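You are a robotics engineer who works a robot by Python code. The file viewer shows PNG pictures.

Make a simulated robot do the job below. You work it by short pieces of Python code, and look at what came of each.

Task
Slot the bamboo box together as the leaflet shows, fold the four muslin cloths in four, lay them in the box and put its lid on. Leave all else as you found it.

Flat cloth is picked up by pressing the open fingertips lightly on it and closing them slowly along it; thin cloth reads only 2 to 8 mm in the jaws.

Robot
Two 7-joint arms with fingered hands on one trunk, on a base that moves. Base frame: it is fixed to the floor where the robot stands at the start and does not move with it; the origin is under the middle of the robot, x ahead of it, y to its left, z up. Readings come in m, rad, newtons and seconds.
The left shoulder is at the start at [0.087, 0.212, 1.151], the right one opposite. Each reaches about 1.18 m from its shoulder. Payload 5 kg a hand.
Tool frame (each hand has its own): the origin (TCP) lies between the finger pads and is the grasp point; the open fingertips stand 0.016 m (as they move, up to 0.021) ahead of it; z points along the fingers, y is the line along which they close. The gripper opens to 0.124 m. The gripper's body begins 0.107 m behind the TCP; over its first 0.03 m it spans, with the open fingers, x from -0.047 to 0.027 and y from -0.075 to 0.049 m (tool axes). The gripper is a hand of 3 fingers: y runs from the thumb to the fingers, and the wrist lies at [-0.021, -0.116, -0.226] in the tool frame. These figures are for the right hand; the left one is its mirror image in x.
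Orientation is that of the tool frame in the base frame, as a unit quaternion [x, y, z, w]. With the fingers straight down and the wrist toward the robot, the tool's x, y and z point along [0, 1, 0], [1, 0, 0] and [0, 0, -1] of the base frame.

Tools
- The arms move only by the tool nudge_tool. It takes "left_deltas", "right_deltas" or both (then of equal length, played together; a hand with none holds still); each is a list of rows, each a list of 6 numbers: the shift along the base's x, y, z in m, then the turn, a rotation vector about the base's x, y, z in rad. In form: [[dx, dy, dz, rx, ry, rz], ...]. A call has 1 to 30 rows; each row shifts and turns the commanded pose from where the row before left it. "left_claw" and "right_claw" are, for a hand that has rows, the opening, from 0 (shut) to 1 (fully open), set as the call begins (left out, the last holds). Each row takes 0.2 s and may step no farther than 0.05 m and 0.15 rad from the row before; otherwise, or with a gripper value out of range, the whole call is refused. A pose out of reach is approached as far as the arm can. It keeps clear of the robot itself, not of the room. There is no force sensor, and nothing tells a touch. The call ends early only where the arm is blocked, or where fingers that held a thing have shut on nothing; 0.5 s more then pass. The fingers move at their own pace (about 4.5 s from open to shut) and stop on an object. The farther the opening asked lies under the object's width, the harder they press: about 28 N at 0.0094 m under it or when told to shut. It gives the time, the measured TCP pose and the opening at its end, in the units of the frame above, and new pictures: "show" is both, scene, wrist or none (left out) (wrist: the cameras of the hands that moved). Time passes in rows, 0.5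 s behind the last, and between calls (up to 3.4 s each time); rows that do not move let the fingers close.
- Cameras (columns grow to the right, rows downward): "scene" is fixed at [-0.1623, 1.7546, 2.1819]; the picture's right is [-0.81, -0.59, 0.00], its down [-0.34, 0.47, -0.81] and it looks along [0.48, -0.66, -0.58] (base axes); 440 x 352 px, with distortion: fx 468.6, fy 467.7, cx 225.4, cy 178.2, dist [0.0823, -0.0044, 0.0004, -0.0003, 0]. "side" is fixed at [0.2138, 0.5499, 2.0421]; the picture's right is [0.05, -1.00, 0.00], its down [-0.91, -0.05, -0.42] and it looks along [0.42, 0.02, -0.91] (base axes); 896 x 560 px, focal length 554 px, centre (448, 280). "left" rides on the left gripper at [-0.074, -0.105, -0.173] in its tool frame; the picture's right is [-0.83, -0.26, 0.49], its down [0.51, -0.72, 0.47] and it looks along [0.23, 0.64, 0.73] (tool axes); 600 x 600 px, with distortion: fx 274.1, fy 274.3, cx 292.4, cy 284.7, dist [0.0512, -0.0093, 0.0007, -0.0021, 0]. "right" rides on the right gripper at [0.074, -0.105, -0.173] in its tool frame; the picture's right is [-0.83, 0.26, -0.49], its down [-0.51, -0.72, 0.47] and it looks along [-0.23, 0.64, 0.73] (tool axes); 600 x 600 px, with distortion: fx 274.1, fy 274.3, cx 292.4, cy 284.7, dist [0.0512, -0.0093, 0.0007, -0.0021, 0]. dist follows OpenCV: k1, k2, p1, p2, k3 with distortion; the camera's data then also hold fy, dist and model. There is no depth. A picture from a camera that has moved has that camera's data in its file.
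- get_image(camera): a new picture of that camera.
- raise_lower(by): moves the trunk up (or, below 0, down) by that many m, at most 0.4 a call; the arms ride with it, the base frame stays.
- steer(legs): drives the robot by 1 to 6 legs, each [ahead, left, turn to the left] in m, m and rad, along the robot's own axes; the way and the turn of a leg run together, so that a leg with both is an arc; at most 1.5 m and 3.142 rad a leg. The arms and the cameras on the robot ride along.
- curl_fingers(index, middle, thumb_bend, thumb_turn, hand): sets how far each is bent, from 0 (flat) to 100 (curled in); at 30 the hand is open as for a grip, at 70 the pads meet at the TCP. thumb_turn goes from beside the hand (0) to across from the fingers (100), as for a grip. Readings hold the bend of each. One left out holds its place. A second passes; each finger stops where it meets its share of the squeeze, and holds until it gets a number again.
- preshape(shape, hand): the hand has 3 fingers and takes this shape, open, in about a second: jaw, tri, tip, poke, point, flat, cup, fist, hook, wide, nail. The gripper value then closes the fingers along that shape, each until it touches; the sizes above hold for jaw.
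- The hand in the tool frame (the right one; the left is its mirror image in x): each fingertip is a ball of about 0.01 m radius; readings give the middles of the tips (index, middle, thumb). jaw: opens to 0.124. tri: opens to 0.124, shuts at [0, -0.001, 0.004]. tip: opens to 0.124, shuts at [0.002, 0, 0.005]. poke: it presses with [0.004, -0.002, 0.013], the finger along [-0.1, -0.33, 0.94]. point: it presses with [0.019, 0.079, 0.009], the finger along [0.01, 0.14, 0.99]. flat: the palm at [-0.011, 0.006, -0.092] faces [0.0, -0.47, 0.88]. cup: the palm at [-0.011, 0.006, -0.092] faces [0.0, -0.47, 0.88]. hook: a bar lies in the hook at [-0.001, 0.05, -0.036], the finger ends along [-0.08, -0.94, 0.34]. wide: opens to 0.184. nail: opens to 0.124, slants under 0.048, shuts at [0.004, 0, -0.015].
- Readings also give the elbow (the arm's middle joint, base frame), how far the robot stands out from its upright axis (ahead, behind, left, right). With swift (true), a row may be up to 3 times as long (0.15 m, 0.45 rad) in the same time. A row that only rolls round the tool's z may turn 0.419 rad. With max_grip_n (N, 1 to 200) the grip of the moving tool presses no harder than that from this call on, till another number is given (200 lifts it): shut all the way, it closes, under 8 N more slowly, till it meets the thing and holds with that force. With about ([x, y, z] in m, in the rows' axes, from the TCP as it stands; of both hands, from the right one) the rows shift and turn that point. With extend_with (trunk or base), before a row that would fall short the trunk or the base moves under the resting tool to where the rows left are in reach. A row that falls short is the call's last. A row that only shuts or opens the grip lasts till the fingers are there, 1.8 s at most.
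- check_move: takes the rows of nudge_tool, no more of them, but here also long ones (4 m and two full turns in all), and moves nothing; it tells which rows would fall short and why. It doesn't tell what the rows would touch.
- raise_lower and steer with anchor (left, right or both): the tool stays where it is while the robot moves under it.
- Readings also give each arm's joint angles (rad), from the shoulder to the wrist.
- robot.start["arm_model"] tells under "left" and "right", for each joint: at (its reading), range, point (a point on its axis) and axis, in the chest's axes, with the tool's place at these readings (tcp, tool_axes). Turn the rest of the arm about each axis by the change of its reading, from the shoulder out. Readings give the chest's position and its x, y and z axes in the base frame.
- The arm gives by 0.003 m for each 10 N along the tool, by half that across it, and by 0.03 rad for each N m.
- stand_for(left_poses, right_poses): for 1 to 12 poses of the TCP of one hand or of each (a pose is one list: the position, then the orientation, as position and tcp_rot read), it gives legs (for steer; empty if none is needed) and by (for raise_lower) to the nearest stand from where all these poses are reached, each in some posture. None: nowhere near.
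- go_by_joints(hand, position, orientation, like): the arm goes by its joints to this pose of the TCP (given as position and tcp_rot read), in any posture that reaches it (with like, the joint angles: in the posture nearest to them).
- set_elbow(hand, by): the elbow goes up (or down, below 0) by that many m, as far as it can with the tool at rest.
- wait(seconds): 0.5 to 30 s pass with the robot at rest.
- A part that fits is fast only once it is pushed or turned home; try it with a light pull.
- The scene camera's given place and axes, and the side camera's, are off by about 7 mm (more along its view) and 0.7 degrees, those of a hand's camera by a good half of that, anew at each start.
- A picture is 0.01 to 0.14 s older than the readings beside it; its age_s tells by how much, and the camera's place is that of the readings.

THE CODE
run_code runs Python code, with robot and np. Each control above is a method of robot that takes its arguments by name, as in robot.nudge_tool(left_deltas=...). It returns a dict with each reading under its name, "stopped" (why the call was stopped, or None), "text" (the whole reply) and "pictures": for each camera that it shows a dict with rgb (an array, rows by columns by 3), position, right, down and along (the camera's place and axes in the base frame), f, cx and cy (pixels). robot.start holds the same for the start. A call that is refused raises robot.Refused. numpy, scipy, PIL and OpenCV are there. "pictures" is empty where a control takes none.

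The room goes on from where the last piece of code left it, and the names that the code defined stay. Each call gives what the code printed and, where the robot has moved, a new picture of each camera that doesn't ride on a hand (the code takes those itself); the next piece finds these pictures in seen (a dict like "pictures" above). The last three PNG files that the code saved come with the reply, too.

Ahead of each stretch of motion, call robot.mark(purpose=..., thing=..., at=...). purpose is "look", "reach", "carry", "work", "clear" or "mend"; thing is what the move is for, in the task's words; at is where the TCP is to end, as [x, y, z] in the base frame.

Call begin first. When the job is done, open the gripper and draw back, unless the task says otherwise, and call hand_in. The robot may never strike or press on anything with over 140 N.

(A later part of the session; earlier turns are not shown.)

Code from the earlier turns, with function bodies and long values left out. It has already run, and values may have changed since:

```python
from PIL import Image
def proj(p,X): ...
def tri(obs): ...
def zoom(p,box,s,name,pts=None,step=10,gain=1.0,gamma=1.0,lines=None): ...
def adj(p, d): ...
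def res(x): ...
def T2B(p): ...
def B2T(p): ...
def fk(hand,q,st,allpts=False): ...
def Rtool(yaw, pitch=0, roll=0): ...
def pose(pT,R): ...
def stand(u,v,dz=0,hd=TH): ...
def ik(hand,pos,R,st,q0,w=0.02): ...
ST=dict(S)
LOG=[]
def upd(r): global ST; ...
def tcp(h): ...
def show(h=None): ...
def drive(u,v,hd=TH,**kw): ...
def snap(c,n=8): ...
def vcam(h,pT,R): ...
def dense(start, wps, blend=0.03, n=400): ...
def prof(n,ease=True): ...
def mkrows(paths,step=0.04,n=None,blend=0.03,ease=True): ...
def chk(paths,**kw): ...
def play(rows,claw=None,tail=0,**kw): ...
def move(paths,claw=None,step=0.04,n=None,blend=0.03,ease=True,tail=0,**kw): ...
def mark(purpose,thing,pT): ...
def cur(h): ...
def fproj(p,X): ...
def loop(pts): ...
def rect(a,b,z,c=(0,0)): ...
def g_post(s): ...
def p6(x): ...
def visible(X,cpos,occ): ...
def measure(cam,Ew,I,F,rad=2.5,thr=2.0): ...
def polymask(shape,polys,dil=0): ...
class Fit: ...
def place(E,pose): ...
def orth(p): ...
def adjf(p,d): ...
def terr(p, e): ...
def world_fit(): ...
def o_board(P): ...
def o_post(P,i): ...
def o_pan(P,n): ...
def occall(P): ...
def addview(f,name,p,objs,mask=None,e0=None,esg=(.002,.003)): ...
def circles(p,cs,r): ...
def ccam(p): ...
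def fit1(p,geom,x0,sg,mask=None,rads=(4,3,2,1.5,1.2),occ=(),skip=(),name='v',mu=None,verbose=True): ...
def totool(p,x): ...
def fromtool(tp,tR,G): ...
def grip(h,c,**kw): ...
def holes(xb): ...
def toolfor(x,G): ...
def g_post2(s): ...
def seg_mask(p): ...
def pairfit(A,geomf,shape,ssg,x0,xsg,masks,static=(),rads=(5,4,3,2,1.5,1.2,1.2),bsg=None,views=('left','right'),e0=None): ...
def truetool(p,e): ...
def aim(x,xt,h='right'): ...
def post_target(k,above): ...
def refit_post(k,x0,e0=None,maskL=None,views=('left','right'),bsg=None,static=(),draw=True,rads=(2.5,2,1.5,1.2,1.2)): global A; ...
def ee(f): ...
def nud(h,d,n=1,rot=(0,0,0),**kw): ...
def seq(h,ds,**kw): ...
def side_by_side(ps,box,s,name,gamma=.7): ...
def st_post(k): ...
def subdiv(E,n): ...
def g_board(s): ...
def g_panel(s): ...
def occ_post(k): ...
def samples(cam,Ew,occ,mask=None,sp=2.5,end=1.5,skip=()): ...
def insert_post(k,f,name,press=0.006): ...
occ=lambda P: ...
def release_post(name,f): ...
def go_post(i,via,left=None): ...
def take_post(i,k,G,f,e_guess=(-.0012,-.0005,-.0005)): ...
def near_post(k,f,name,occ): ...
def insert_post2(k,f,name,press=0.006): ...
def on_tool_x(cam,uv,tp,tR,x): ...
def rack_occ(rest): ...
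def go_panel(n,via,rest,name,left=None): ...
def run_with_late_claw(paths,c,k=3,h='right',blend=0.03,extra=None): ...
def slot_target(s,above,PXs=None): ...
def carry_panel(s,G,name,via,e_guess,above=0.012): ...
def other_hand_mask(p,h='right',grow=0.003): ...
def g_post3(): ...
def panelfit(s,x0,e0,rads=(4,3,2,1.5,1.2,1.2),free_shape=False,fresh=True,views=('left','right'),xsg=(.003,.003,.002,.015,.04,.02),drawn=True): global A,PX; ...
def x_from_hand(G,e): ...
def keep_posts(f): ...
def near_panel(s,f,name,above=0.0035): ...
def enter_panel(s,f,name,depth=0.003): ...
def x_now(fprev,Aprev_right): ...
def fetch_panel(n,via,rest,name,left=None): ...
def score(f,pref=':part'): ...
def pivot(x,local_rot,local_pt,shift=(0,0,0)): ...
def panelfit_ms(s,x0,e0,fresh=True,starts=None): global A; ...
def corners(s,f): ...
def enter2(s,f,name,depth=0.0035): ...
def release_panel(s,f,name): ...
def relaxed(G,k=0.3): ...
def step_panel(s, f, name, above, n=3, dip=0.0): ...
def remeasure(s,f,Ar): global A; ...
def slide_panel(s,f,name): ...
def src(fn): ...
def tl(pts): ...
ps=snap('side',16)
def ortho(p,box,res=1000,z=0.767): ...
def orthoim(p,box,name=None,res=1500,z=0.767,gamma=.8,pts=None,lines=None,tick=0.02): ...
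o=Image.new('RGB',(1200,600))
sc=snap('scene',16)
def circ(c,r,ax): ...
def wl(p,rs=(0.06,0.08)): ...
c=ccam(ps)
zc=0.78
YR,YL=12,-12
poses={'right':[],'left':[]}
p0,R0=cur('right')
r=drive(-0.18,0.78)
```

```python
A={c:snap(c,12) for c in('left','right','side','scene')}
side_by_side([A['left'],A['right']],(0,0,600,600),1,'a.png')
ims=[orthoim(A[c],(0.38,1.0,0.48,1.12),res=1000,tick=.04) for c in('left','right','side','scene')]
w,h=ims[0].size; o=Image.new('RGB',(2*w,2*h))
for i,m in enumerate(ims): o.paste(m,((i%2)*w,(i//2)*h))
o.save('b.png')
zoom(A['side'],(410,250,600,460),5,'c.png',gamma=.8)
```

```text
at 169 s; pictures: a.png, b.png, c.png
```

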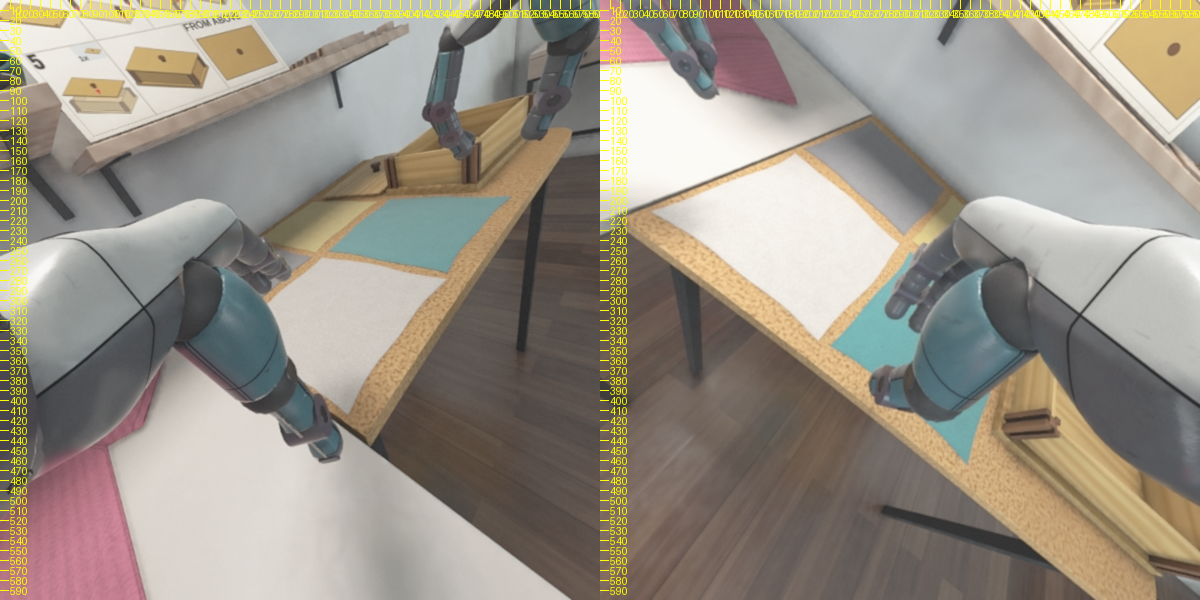

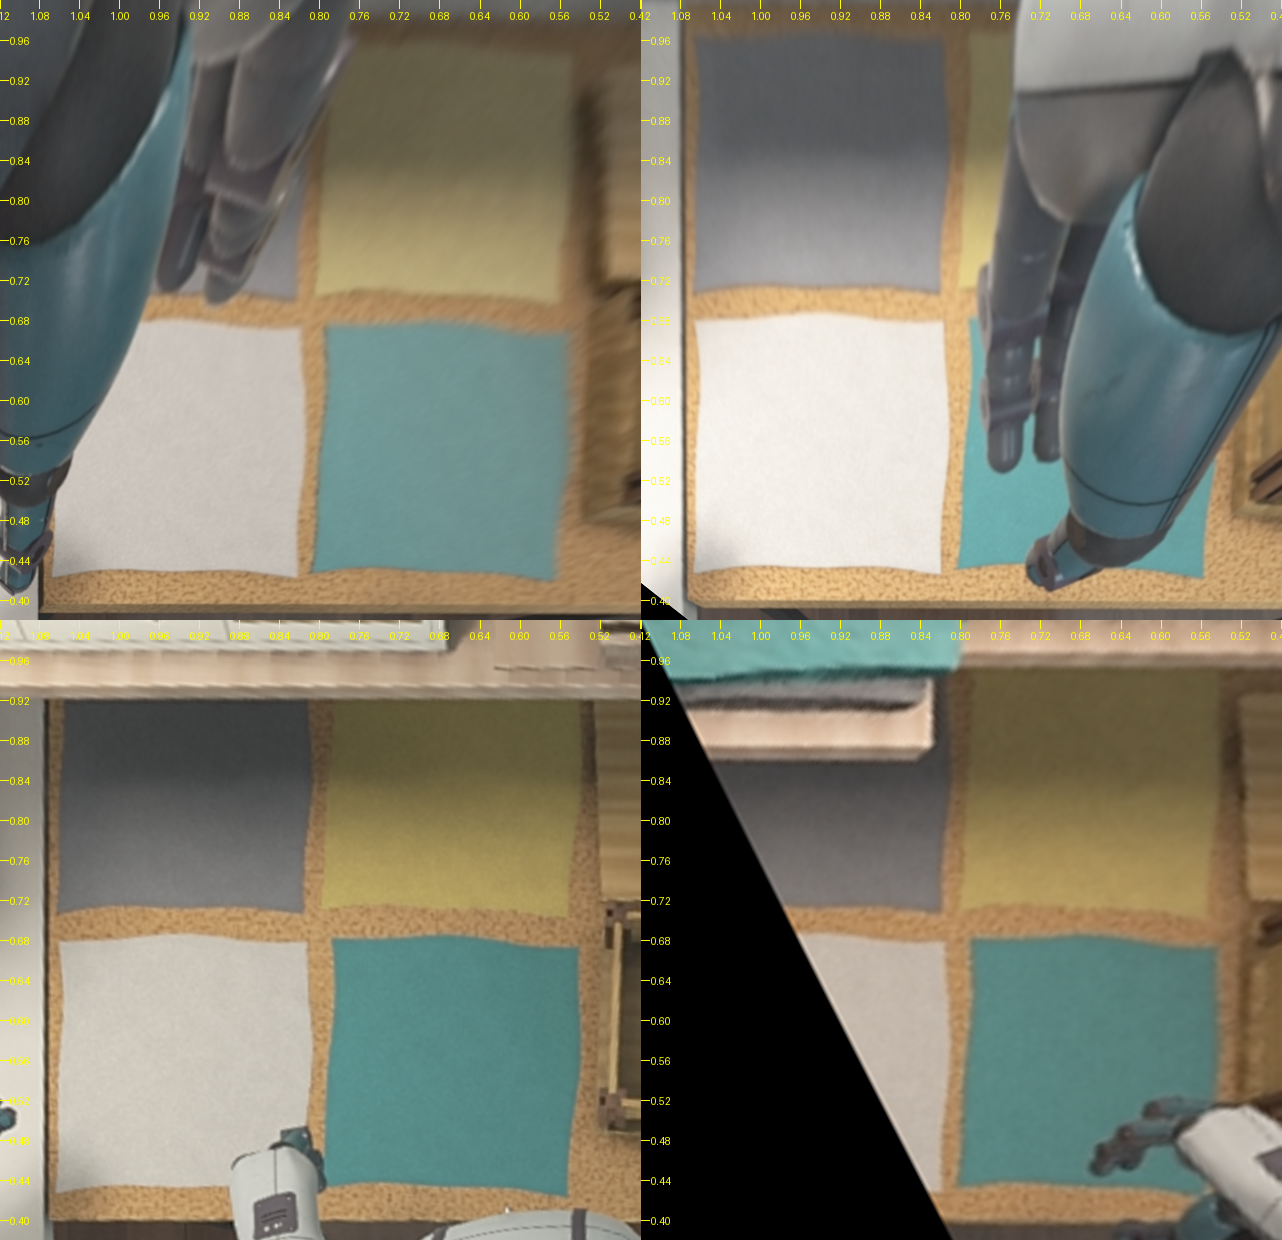

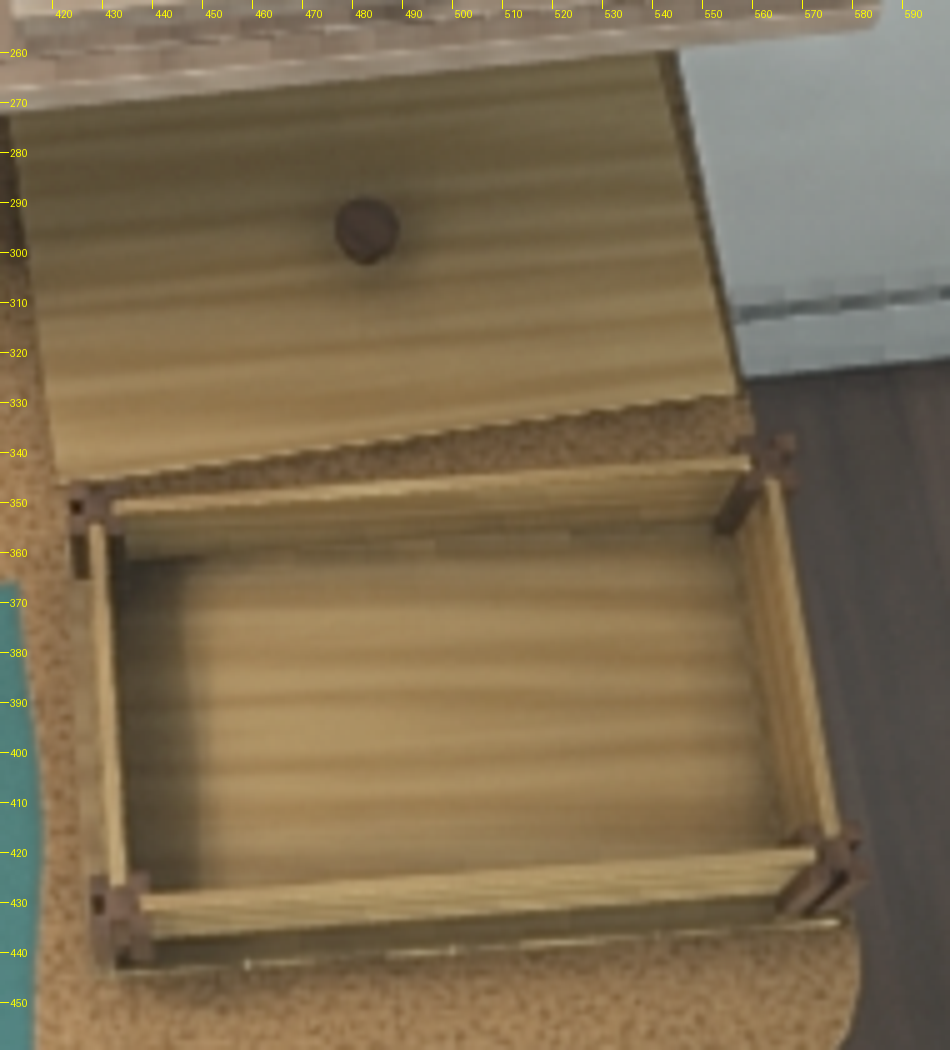

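```python
for yw in (4,8):
    PR=np.array([0.5505,0.570,0.78]); PL=np.array([0.5585,0.765,0.78])
    paths={'right':[((0.50,0.60,0.90),Rtool(yw)),(PR+[0,0,.04],Rtool(yw)),(PR,Rtool(yw)),(PR+[0.02,0,.13],Rtool(yw)),(PR+[-0.10,0,.005],Rtool(yw,25))],
           'left':[((0.50,0.83,0.89),Rtool(-yw)),(PL+[0,0,.04],Rtool(-yw)),(PL,Rtool(-yw)),(PL+[0.02,0,.13],Rtool(-yw)),(PL+[-0.10,0,.005],Rtool(-yw,25))]}
    chk(paths)
```

```text
21 rows; every row is in reach
left fingertips at the last pose, as now bent (base frame): [[0.397, 0.825, 0.811], [0.395, 0.85, 0.81], [0.266, 0.823, 0.752]]
right fingertips at the last pose, as now bent (base frame): [[0.38, 0.65, 0.793], [0.386, 0.626, 0.794], [0.328, 0.628, 0.769]]
21 rows; every row is in reach
left fingertips at the last pose, as now bent (base frame): [[0.397, 0.82, 0.81], [0.397, 0.845, 0.811], [0.266, 0.828, 0.753]]
right fingertips at the last pose, as now bent (base frame): [[0.379, 0.652, 0.793], [0.386, 0.628, 0.794], [0.329, 0.626, 0.769]]
at 169 s; pictures: scene, side
```

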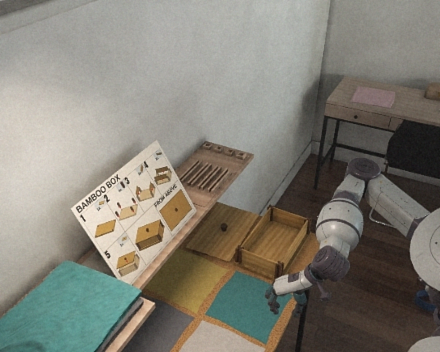

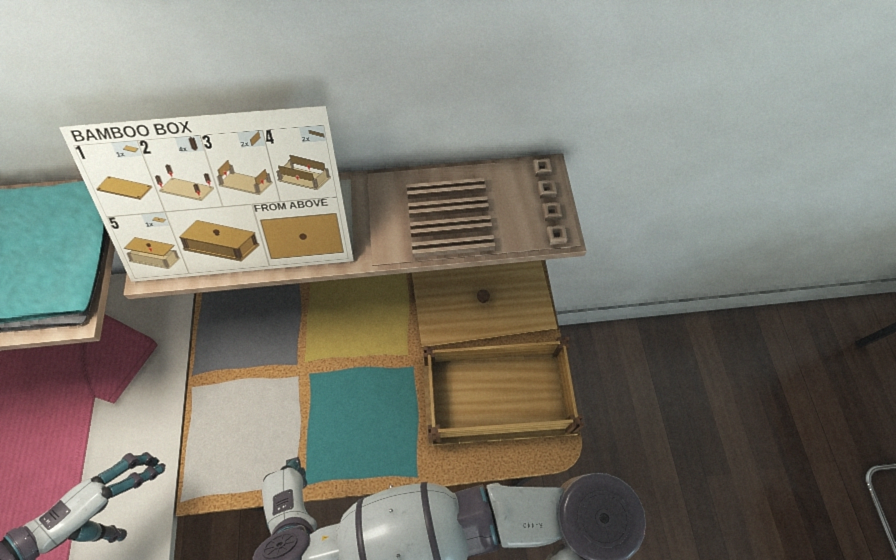

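```python
RR,RL=Rtool(4),Rtool(-8)
PR=np.array([0.5505,0.570,0.783]); PL=np.array([0.5585,0.765,0.783])
mark('reach','teal muslin cloth',PR)
move({'right':[((0.50,0.61,0.90),RR),(PR+[0,0,.04],RR),(PR,RR)],'left':[((0.50,0.85,0.885),Rtool(-12,0,-3)),(PL+[0,0,.04],RL),(PL,RL)]},claw={'left':0.05/0.124,'right':0.05/0.124},step=0.035)
def tips(h):
    p,R=tcp(h); return np.array([B2T(p+R@np.array(t)) for t in ST[h+'_fingertips']])
print(tips('left'),tips('right'),ST['left_elbow'],ST['right_elbow'])
def look(name='a.png',box=(100,100,500,500),s=2):
    global A
    A={c:snap(c,6) for c in('left','right')}
    side_by_side([A['left'],A['right']],box,s,name,gamma=.8)
look(box=(100,100,500,500))
```

```text
STOPPED stopped in row 11 (left hand): the arm was blocked; the commanded pose is now the measured one
right uvz [0.5141 0.5979 0.8779] meas-cmd mm [-36.4  27.9  94.9] deg [ 0.01  0.16 -0.13] gap 0.0484 t 171.7
left uvz [0.5133 0.8322 0.8702] meas-cmd mm [-45.2  67.2  87.2] deg [-2.08  0.32 -2.98] gap 0.0506 t 171.7
[[0.5463 0.8176 0.8658]
 [0.5502 0.8408 0.8639]
 [0.4784 0.8387 0.8675]] [[0.5486 0.6093 0.8729]
 [0.5494 0.5842 0.8726]
 [0.4779 0.5946 0.8743]] [0.0199, 1.2019, 0.832] [0.1629, 0.2091, 1.1541]
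at 172 s; pictures: scene, side, a.png
```

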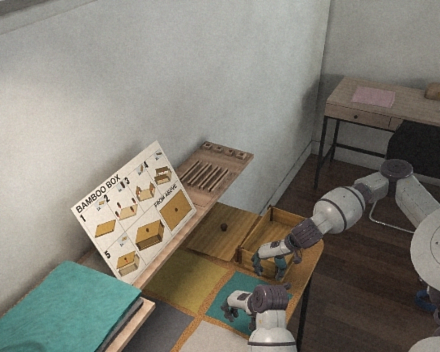

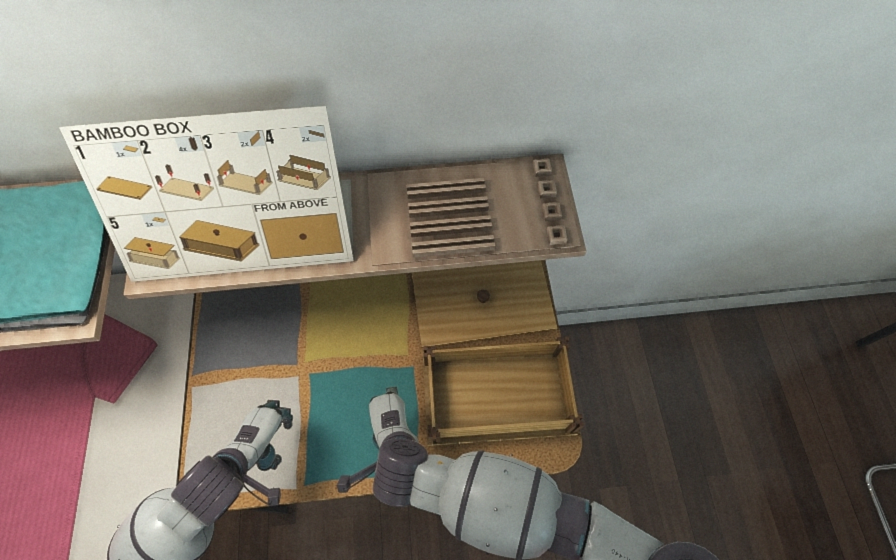

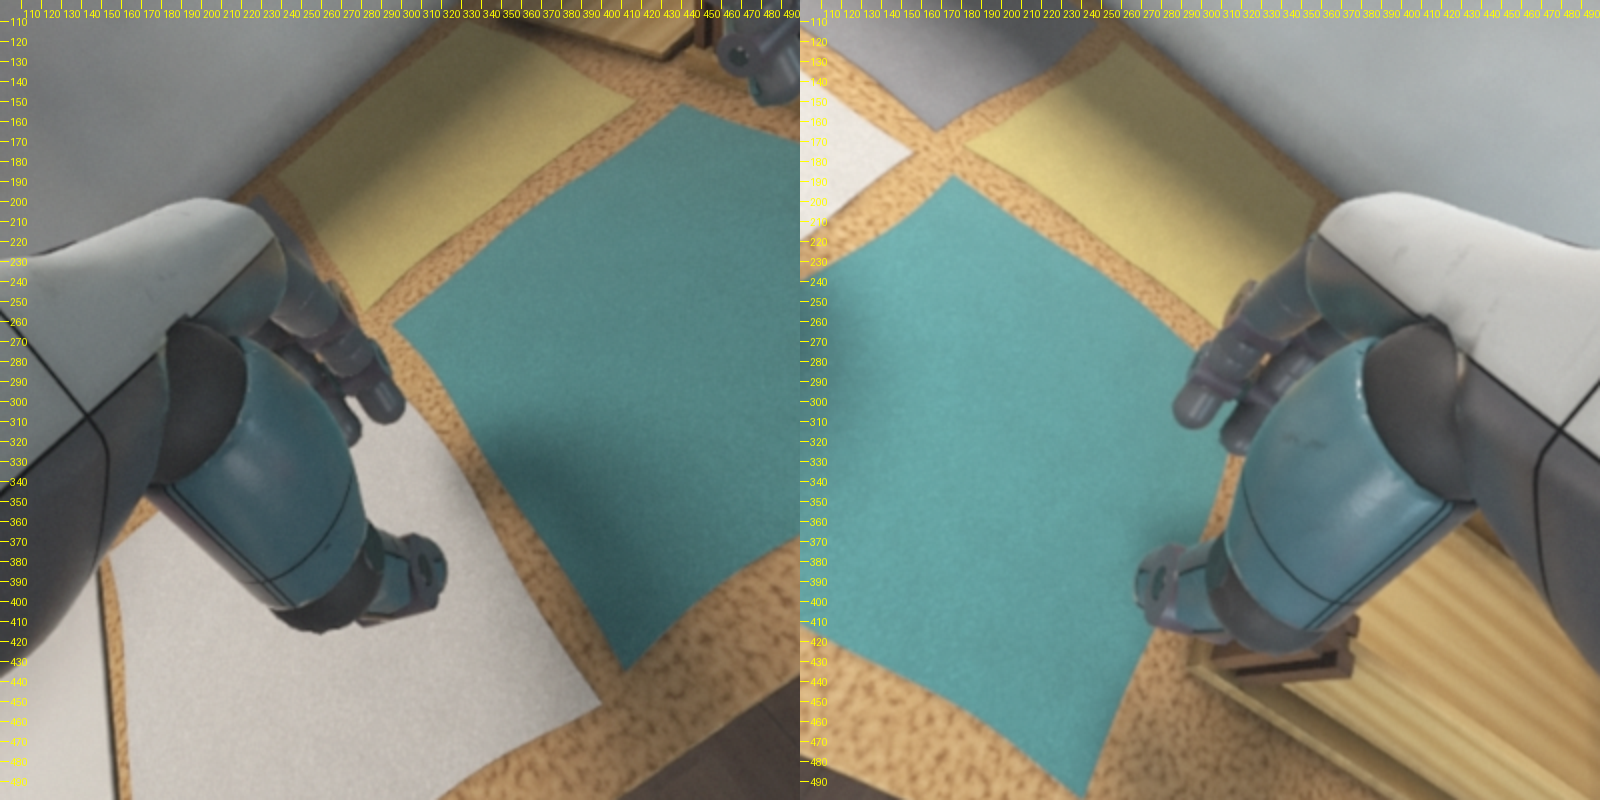

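```python
CMD={h:tcp(h) for h in ['left','right']}
print(ST['text'][:1500])
print('elbow',B2T(np.array(ST['left_elbow'])))
pl=[p for p in LOG if p['cam']=='left' and abs(p['t']-169.1)<0.1][0]
orthoim(pl,(0.0,1.0,0.9,1.7),'a.png',res=900,z=0.765,tick=.05)
pr=[p for p in LOG if p['cam']=='right' and abs(p['t']-169.1)<0.1][0]
orthoim(pr,(0.0,1.0,0.9,1.7),'b.png',res=900,z=0.765,tick=.05)
side_by_side([A['left'],A['right']],(0,0,600,600),1,'c.png')
```

```text
t: 0.0
left_position: [0.5584, 0.5774, 1.2355]
left_tcp_rot: [0.706, 0.708, 0.004, 0.0]
left_finger_gap: 0.1237
left_shape: jaw
left_bend: [30.0, 30.0, 30.0, 97.0]
left_fingertips: [[-0.0097, 0.0703, 0.0047], [0.0151, 0.0711, 0.0045], [-0.0006, -0.0716, 0.0023]]
left_joint angles: [0.75, 1.573, 0.539, 1.862, 1.587, -1.634, 0.291]
left_elbow: [0.1138, 0.6899, 1.1761]
right_position: [0.6427, 0.0545, 1.311]
right_tcp_rot: [0.708, 0.706, 0.004, 0.001]
right_finger_gap: 0.1237
right_shape: jaw
right_bend: [30.0, 30.0, 30.0, 97.0]
right_fingertips: [[0.0091, 0.071, 0.0033], [-0.0166, 0.0728, 0.005], [-0.0002, -0.0724, 0.0013]]
right_joint angles: [2.7, 0.438, -1.37, 1.791, 1.52, -1.745, 1.346]
right_elbow: [0.4642, -0.3831, 1.394]
trunk travel left (down, up): [-0.344, 0.22]
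robot x, y, heading: [0.0021, 0.0011, 0.0]
stands out: [0.74, 0.29, 0.76, 0.46]
chest position: [0.0705, -0.0001, 1.1622]
chest axes: [[0.8399, -0.0001, -0.5427], [0.0001, 1.0, 0.0], [0.5427, 0.0, 0.8399]]
elbow [0.2118 1.1833 0.832 ]
at 172 s; pictures: a.png, b.png, c.png
```

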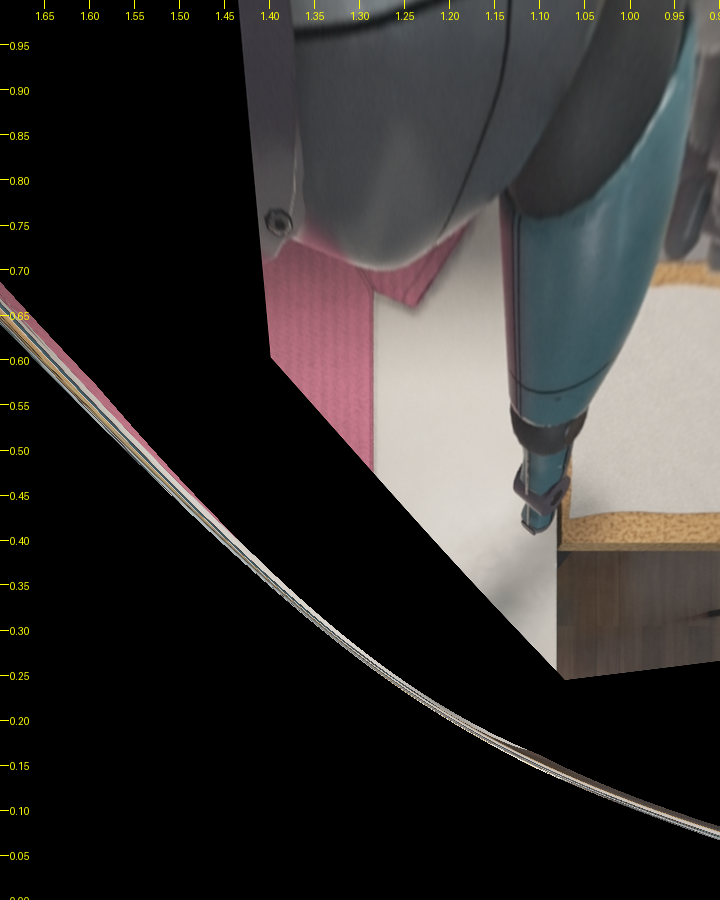

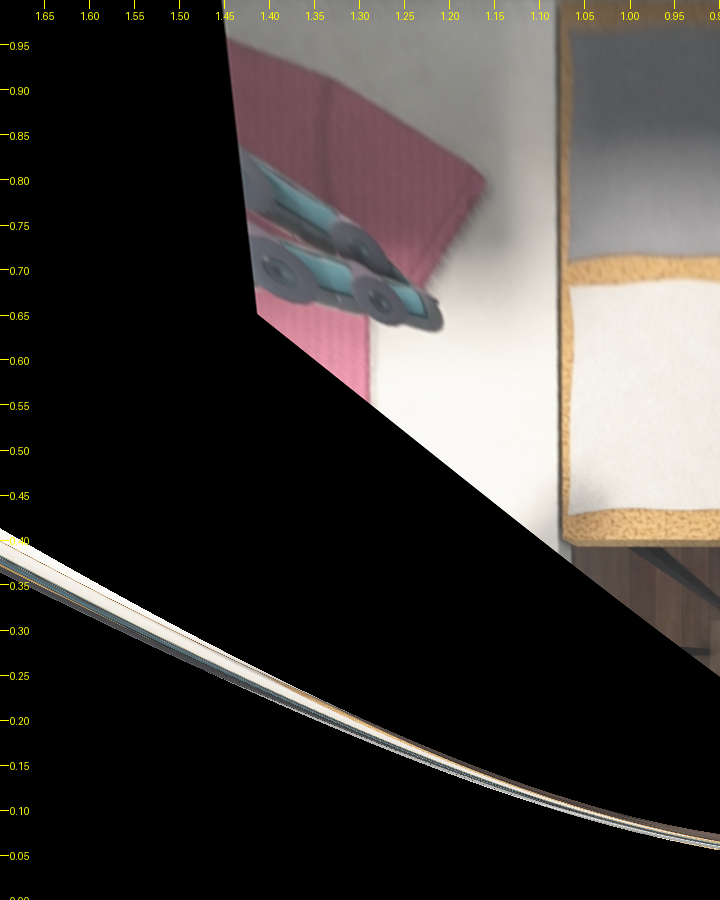

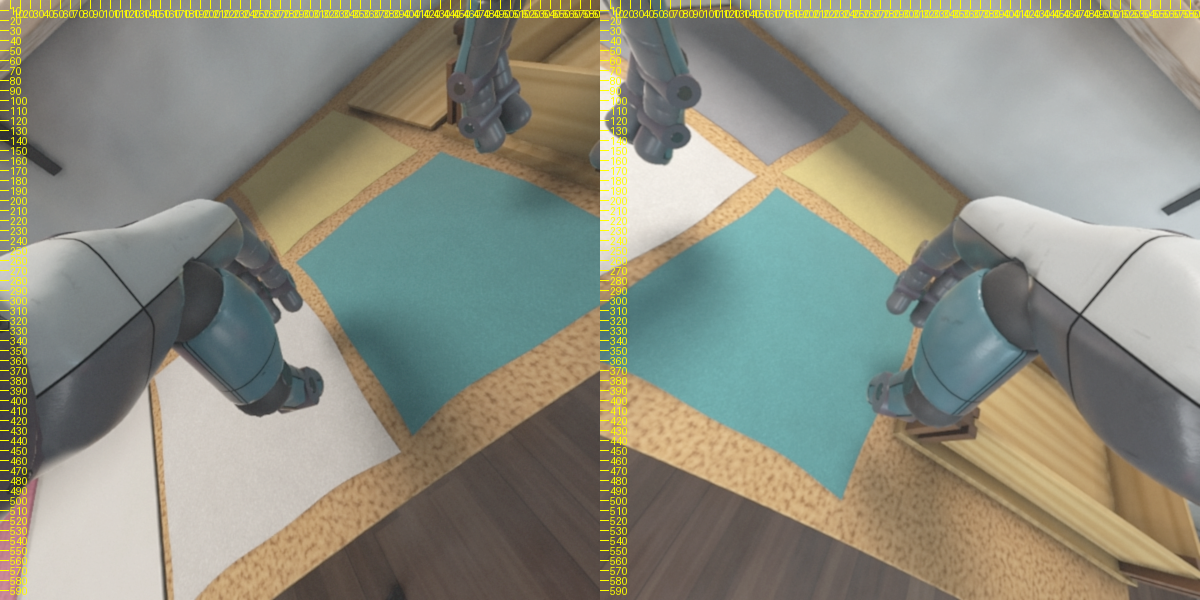

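```python
mark('mend','left elbow clear of the white table',cur('left')[0])
r=upd(robot.set_elbow(hand='left',by=0.20))
print(r['stopped'],r['text'][:300]); CMD={h:tcp(h) for h in ['left','right']}
def elb(): print('elbows',B2T(np.array(ST['left_elbow'])),B2T(np.array(ST['right_elbow'])))
show(); elb()
```

```text
None t: 173.6
left_position: [0.3741, 0.9037, 0.869]
left_tcp_rot: [0.719, 0.695, -0.013, 0.014]
left_finger_gap: 0.0508
left_shape: jaw
left_bend: [54.0, 53.0, 53.0, 100.0]
left_fingertips: [[-0.0079, 0.0352, 0.0047], [0.0157, 0.0346, 0.0057], [-0.0002, -0.0355, 0.0027]]
left_joint angles: [1.773, 0.775
left uvz [0.5138 0.8323 0.869 ] gap 0.0508 q [ 1.77  0.78 -1.27  2.13  0.8  -1.41  1.13] bend [54.0, 53.0, 53.0, 100.0]
right uvz [0.5148 0.5988 0.8777] gap 0.0484 q [ 2.17  1.   -1.72  2.17  0.91 -1.2   1.24] bend [54.0, 54.0, 56.0, 100.0]
t 173.6 stopped None base [-0.2996, 0.742, 0.154] chest [-0.2295, 0.7508, 1.1625]
elbows [0.2586 1.2973 1.029 ] [0.1942 0.1804 1.1541]
at 174 s; pictures: scene, side
```

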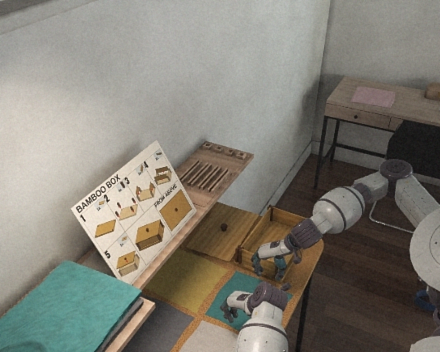

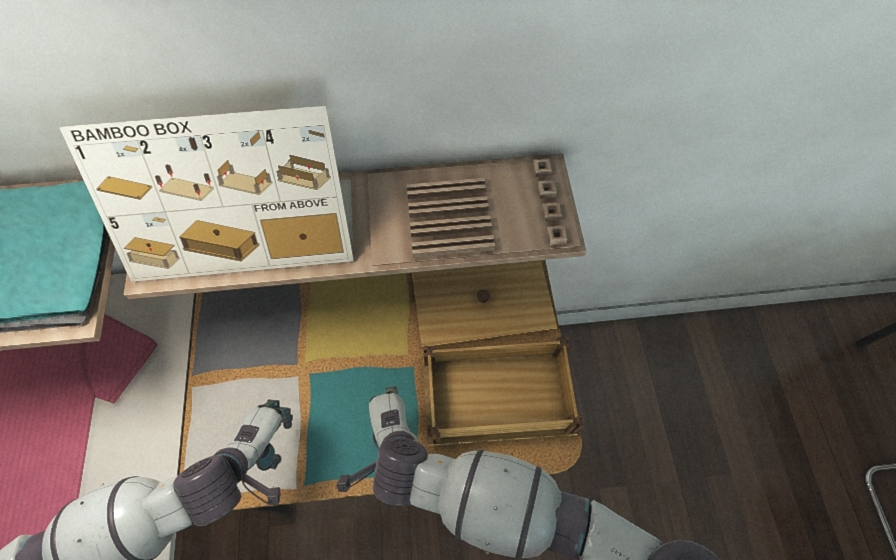

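```python
mark('reach','teal muslin cloth',PR)
move({'right':[(PR+[0,0,.035],RR),(PR,RR)],'left':[(PL+[0,0,.035],RL),(PL,RL)]},step=0.03)
elb(); print(tips('left'),tips('right'))
look(box=(100,100,500,500))
```

```text
right uvz [0.5505 0.5698 0.7829] meas-cmd mm [-0.  -0.2 -0.1] deg [ 0.09  0.24 -0.13] gap 0.0484 t 175.5
left uvz [0.5591 0.765  0.7832] meas-cmd mm [ 0.6 -0.   0.2] deg [-0.09 -0.07  0.26] gap 0.0508 t 175.5
elbows [0.2975 1.2179 0.9808] [0.1961 0.1841 1.1138]
[[0.5929 0.7524 0.7786]
 [0.5955 0.7758 0.7775]
 [0.5239 0.7695 0.7805]] [[0.585  0.5812 0.7779]
 [0.5858 0.5561 0.7775]
 [0.5143 0.5666 0.7793]]
at 175 s; pictures: scene, side, a.png
```

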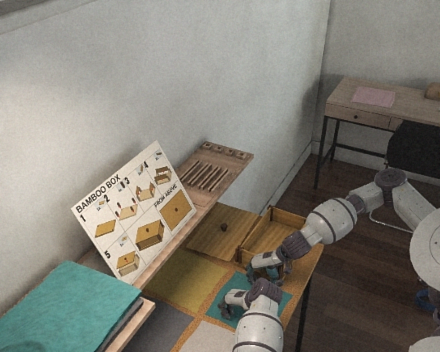

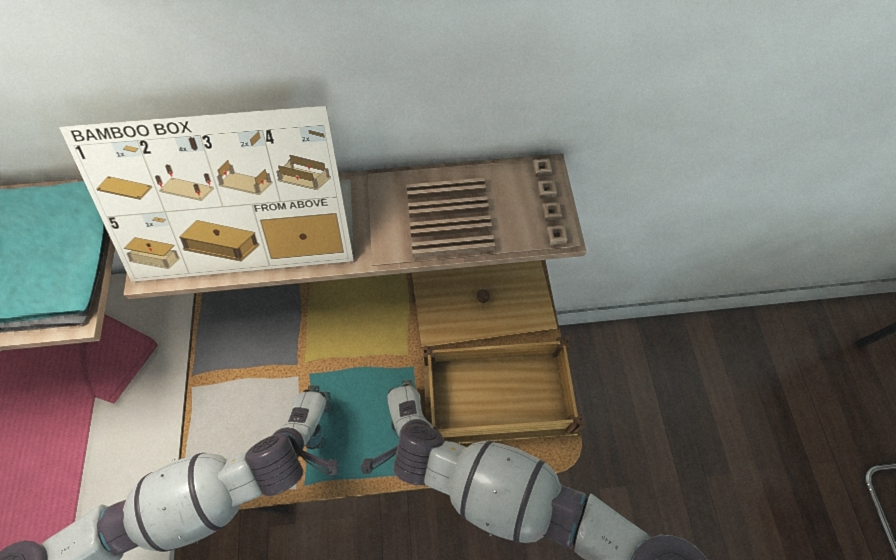

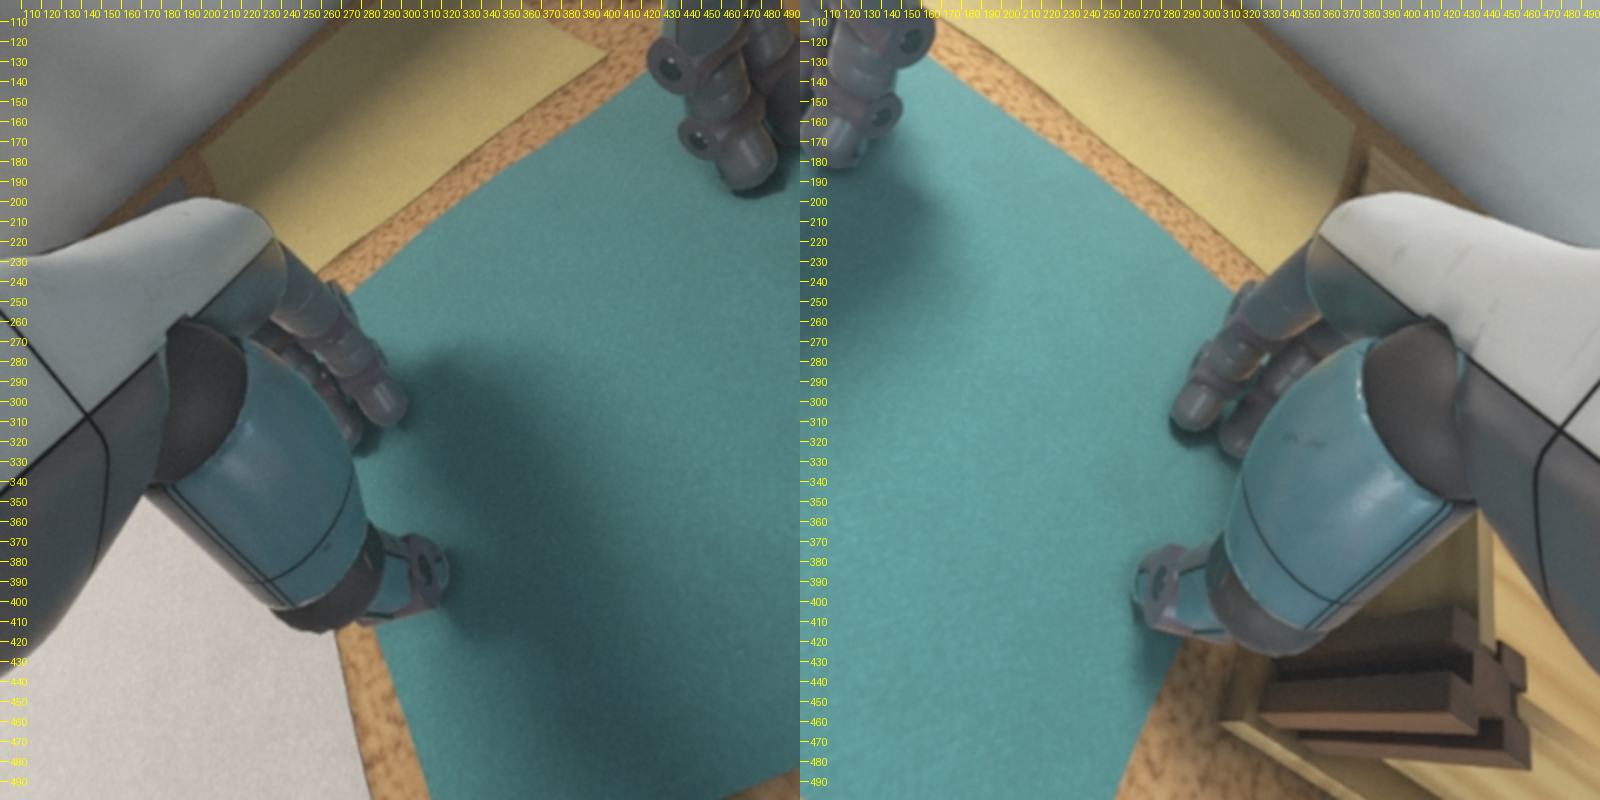

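```python
mark('reach','teal muslin cloth',PR-[0,0,.004])
RR,RL=Rtool(4,1.2),Rtool(-8,1.5)
move({'right':[(PR-[0,0,.004],RR)],'left':[(PL-[0,0,.0045],RL)]},n=2)
print(tips('left'),tips('right'))
look(box=(200,250,400,450),s=4)
```

```text
right uvz [0.5504 0.57   0.7806] meas-cmd mm [-0.1  0.   1.6] deg [-0.04  0.23  0.03] gap 0.049 t 176.5
left uvz [0.5578 0.7649 0.7795] meas-cmd mm [-0.7 -0.1  1. ] deg [ 0.07 -0.15  0.26] gap 0.0506 t 176.5
[[0.5917 0.7523 0.7758]
 [0.5943 0.7758 0.7749]
 [0.5227 0.7695 0.7758]] [[0.585  0.5815 0.7763]
 [0.5858 0.5564 0.776 ]
 [0.5143 0.5667 0.7763]]
at 176 s; pictures: scene, side, a.png
```

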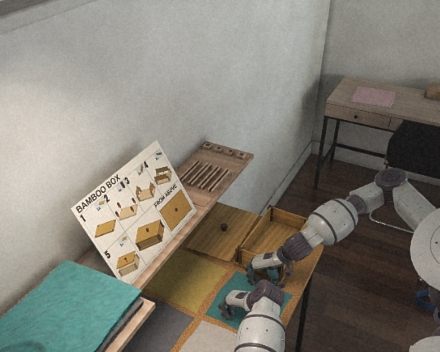

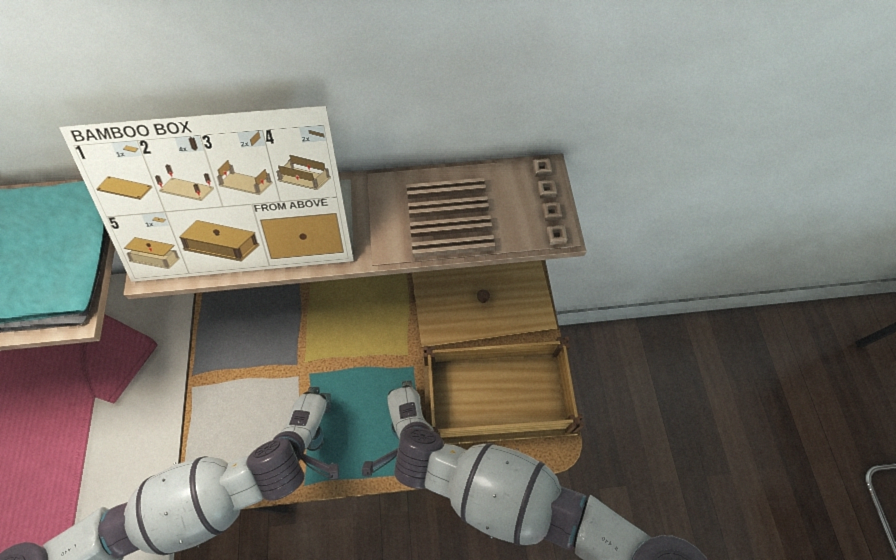

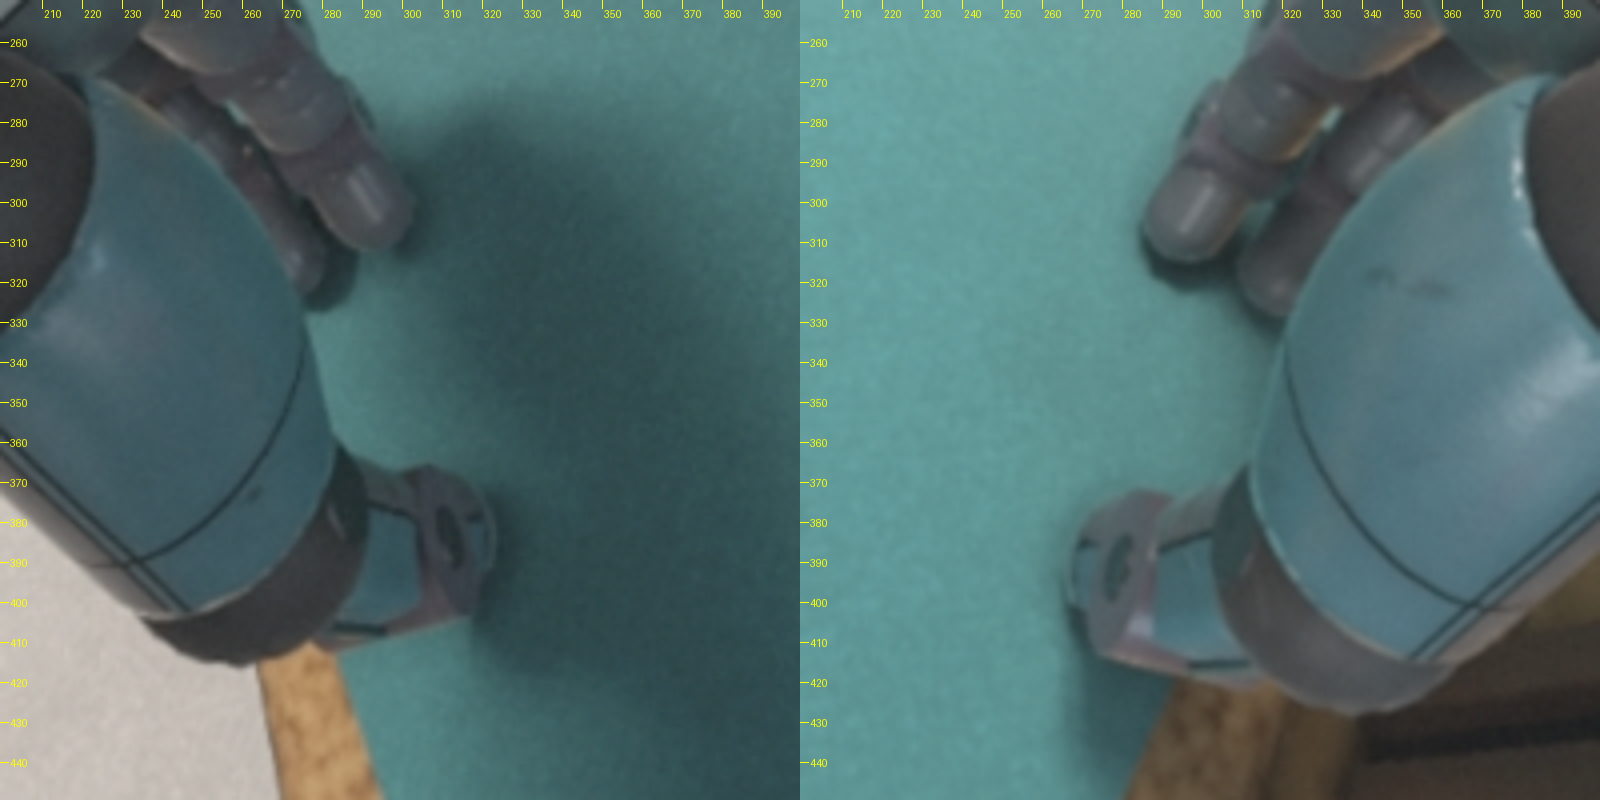

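```python
mark('work','teal muslin cloth',PR-[0,0,.004])
z=np.zeros((8,6)); zl=z.copy(); zl[0,2]=-.001; zr=z.copy(); zr[0,2]=-.0005
play({'right':zr,'left':zl},claw={'left':0,'right':0},max_grip_n=15)
print(tips('left'),tips('right'))
look(box=(100,100,500,500),s=2)
```

```text
right uvz [0.5497 0.5702 0.7815] meas-cmd mm [-0.8  0.2  3. ] deg [0.11 0.06 0.04] gap 0.0 t 178.6
left uvz [0.5575 0.7652 0.7803] meas-cmd mm [-1.   0.2  2.8] deg [0.1  0.01 0.26] gap 0.0047 t 178.6
[[0.5654 0.7562 0.7764]
 [0.5695 0.7785 0.7754]
 [0.5386 0.7664 0.7759]] [[0.5544 0.5794 0.7759]
 [0.5573 0.5541 0.7763]
 [0.5317 0.5691 0.7772]]
at 179 s; pictures: scene, side, a.png
```

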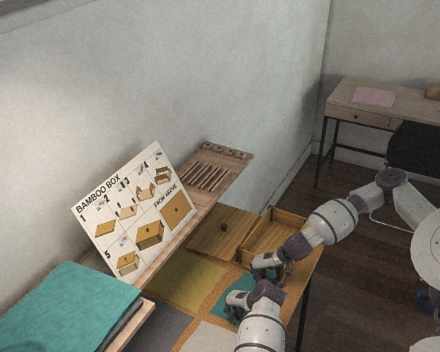

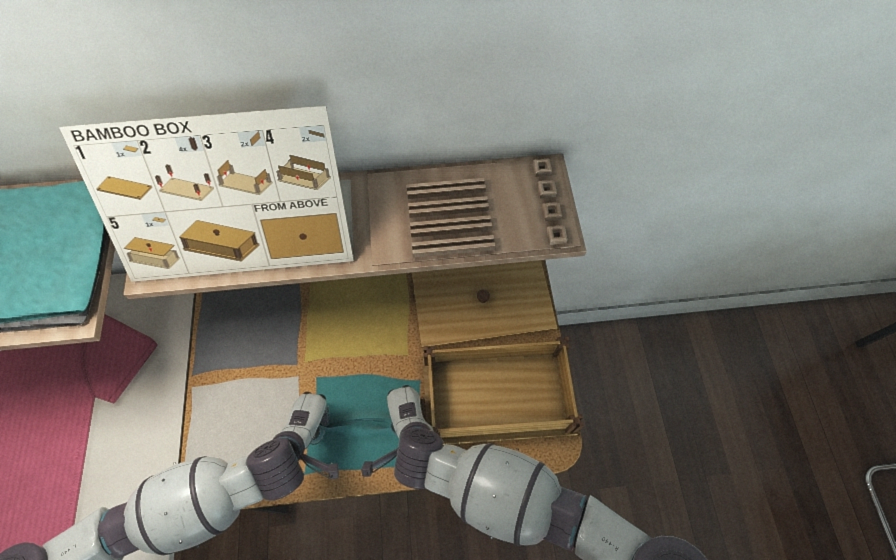

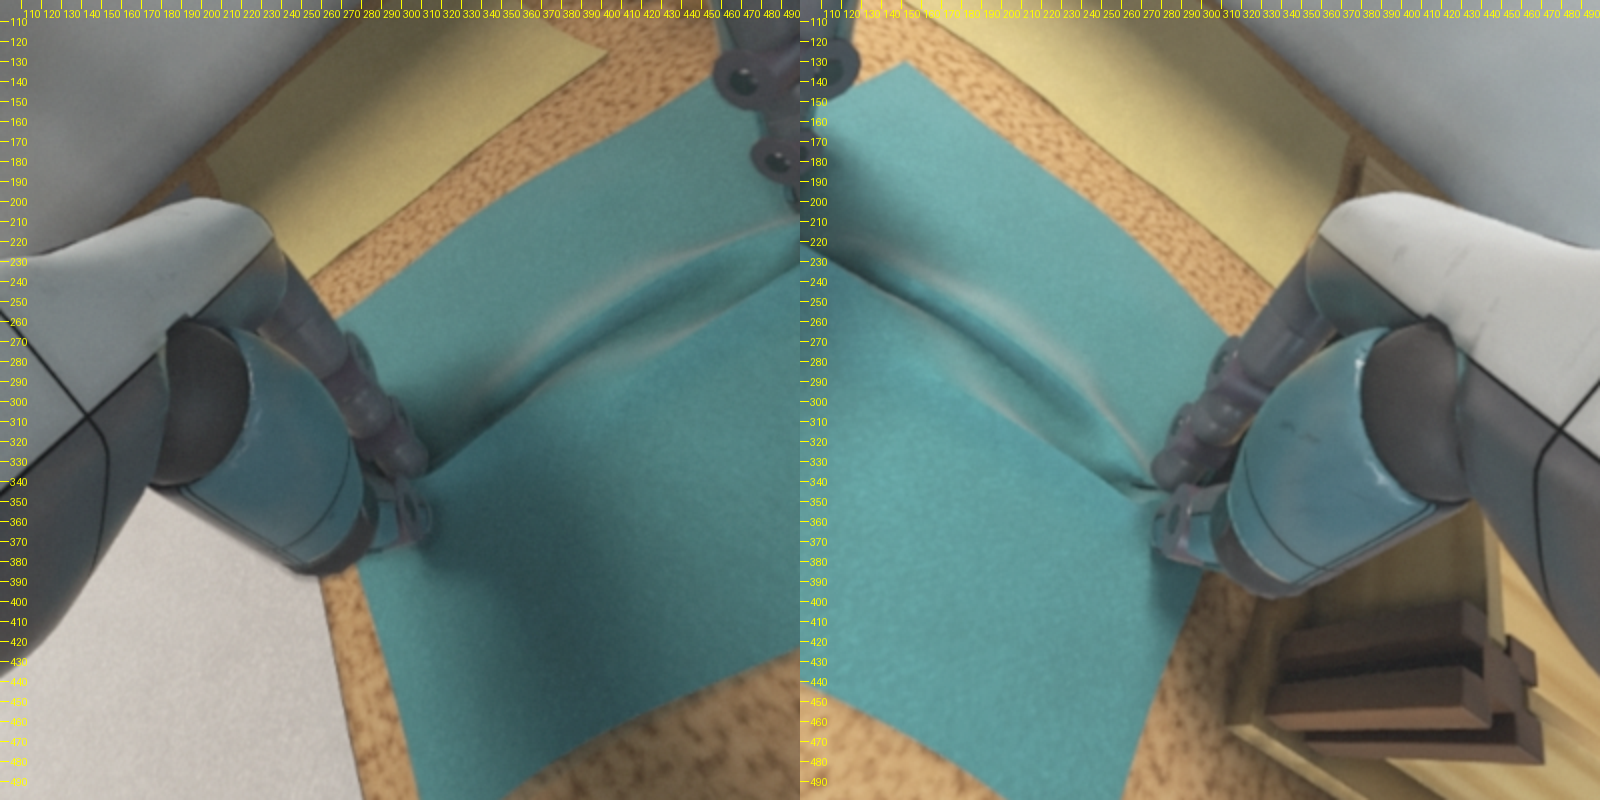

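```python
mark('work','teal muslin cloth',PR+[0.03,0,.125])
move({'right':[(PR+[0,0,.05],RR),(PR+[0.03,-.001,.125],Rtool(4,5))],'left':[(PL+[0,0,.05],RL),(PL+[0.03,.001,.125],Rtool(-8,5))]},step=0.025)
elb();print(tips('left'),tips('right'))
look(box=(50,100,550,600),s=2)
sc=snap('scene',10); zoom(sc,(160,200,330,352),6,'b.png',gamma=.7)
```

```text
right uvz [0.5805 0.569  0.9082] meas-cmd mm [0.  0.  0.2] deg [-0.08 -0.03  0.21] gap 0.0 t 181.1
left uvz [0.5882 0.7658 0.9082] meas-cmd mm [-0.3 -0.2  0.2] deg [-0.08  0.26  0.34] gap 0.0 t 181.1
elbows [0.3194 1.2145 1.0379] [0.1923 0.1797 1.1599]
[[0.5928 0.7582 0.9021]
 [0.5932 0.7816 0.9047]
 [0.5745 0.7679 0.9027]] [[0.5843 0.5783 0.904 ]
 [0.5863 0.5549 0.9033]
 [0.5659 0.5677 0.903 ]]
at 183 s; pictures: scene, side, a.png, b.png
```

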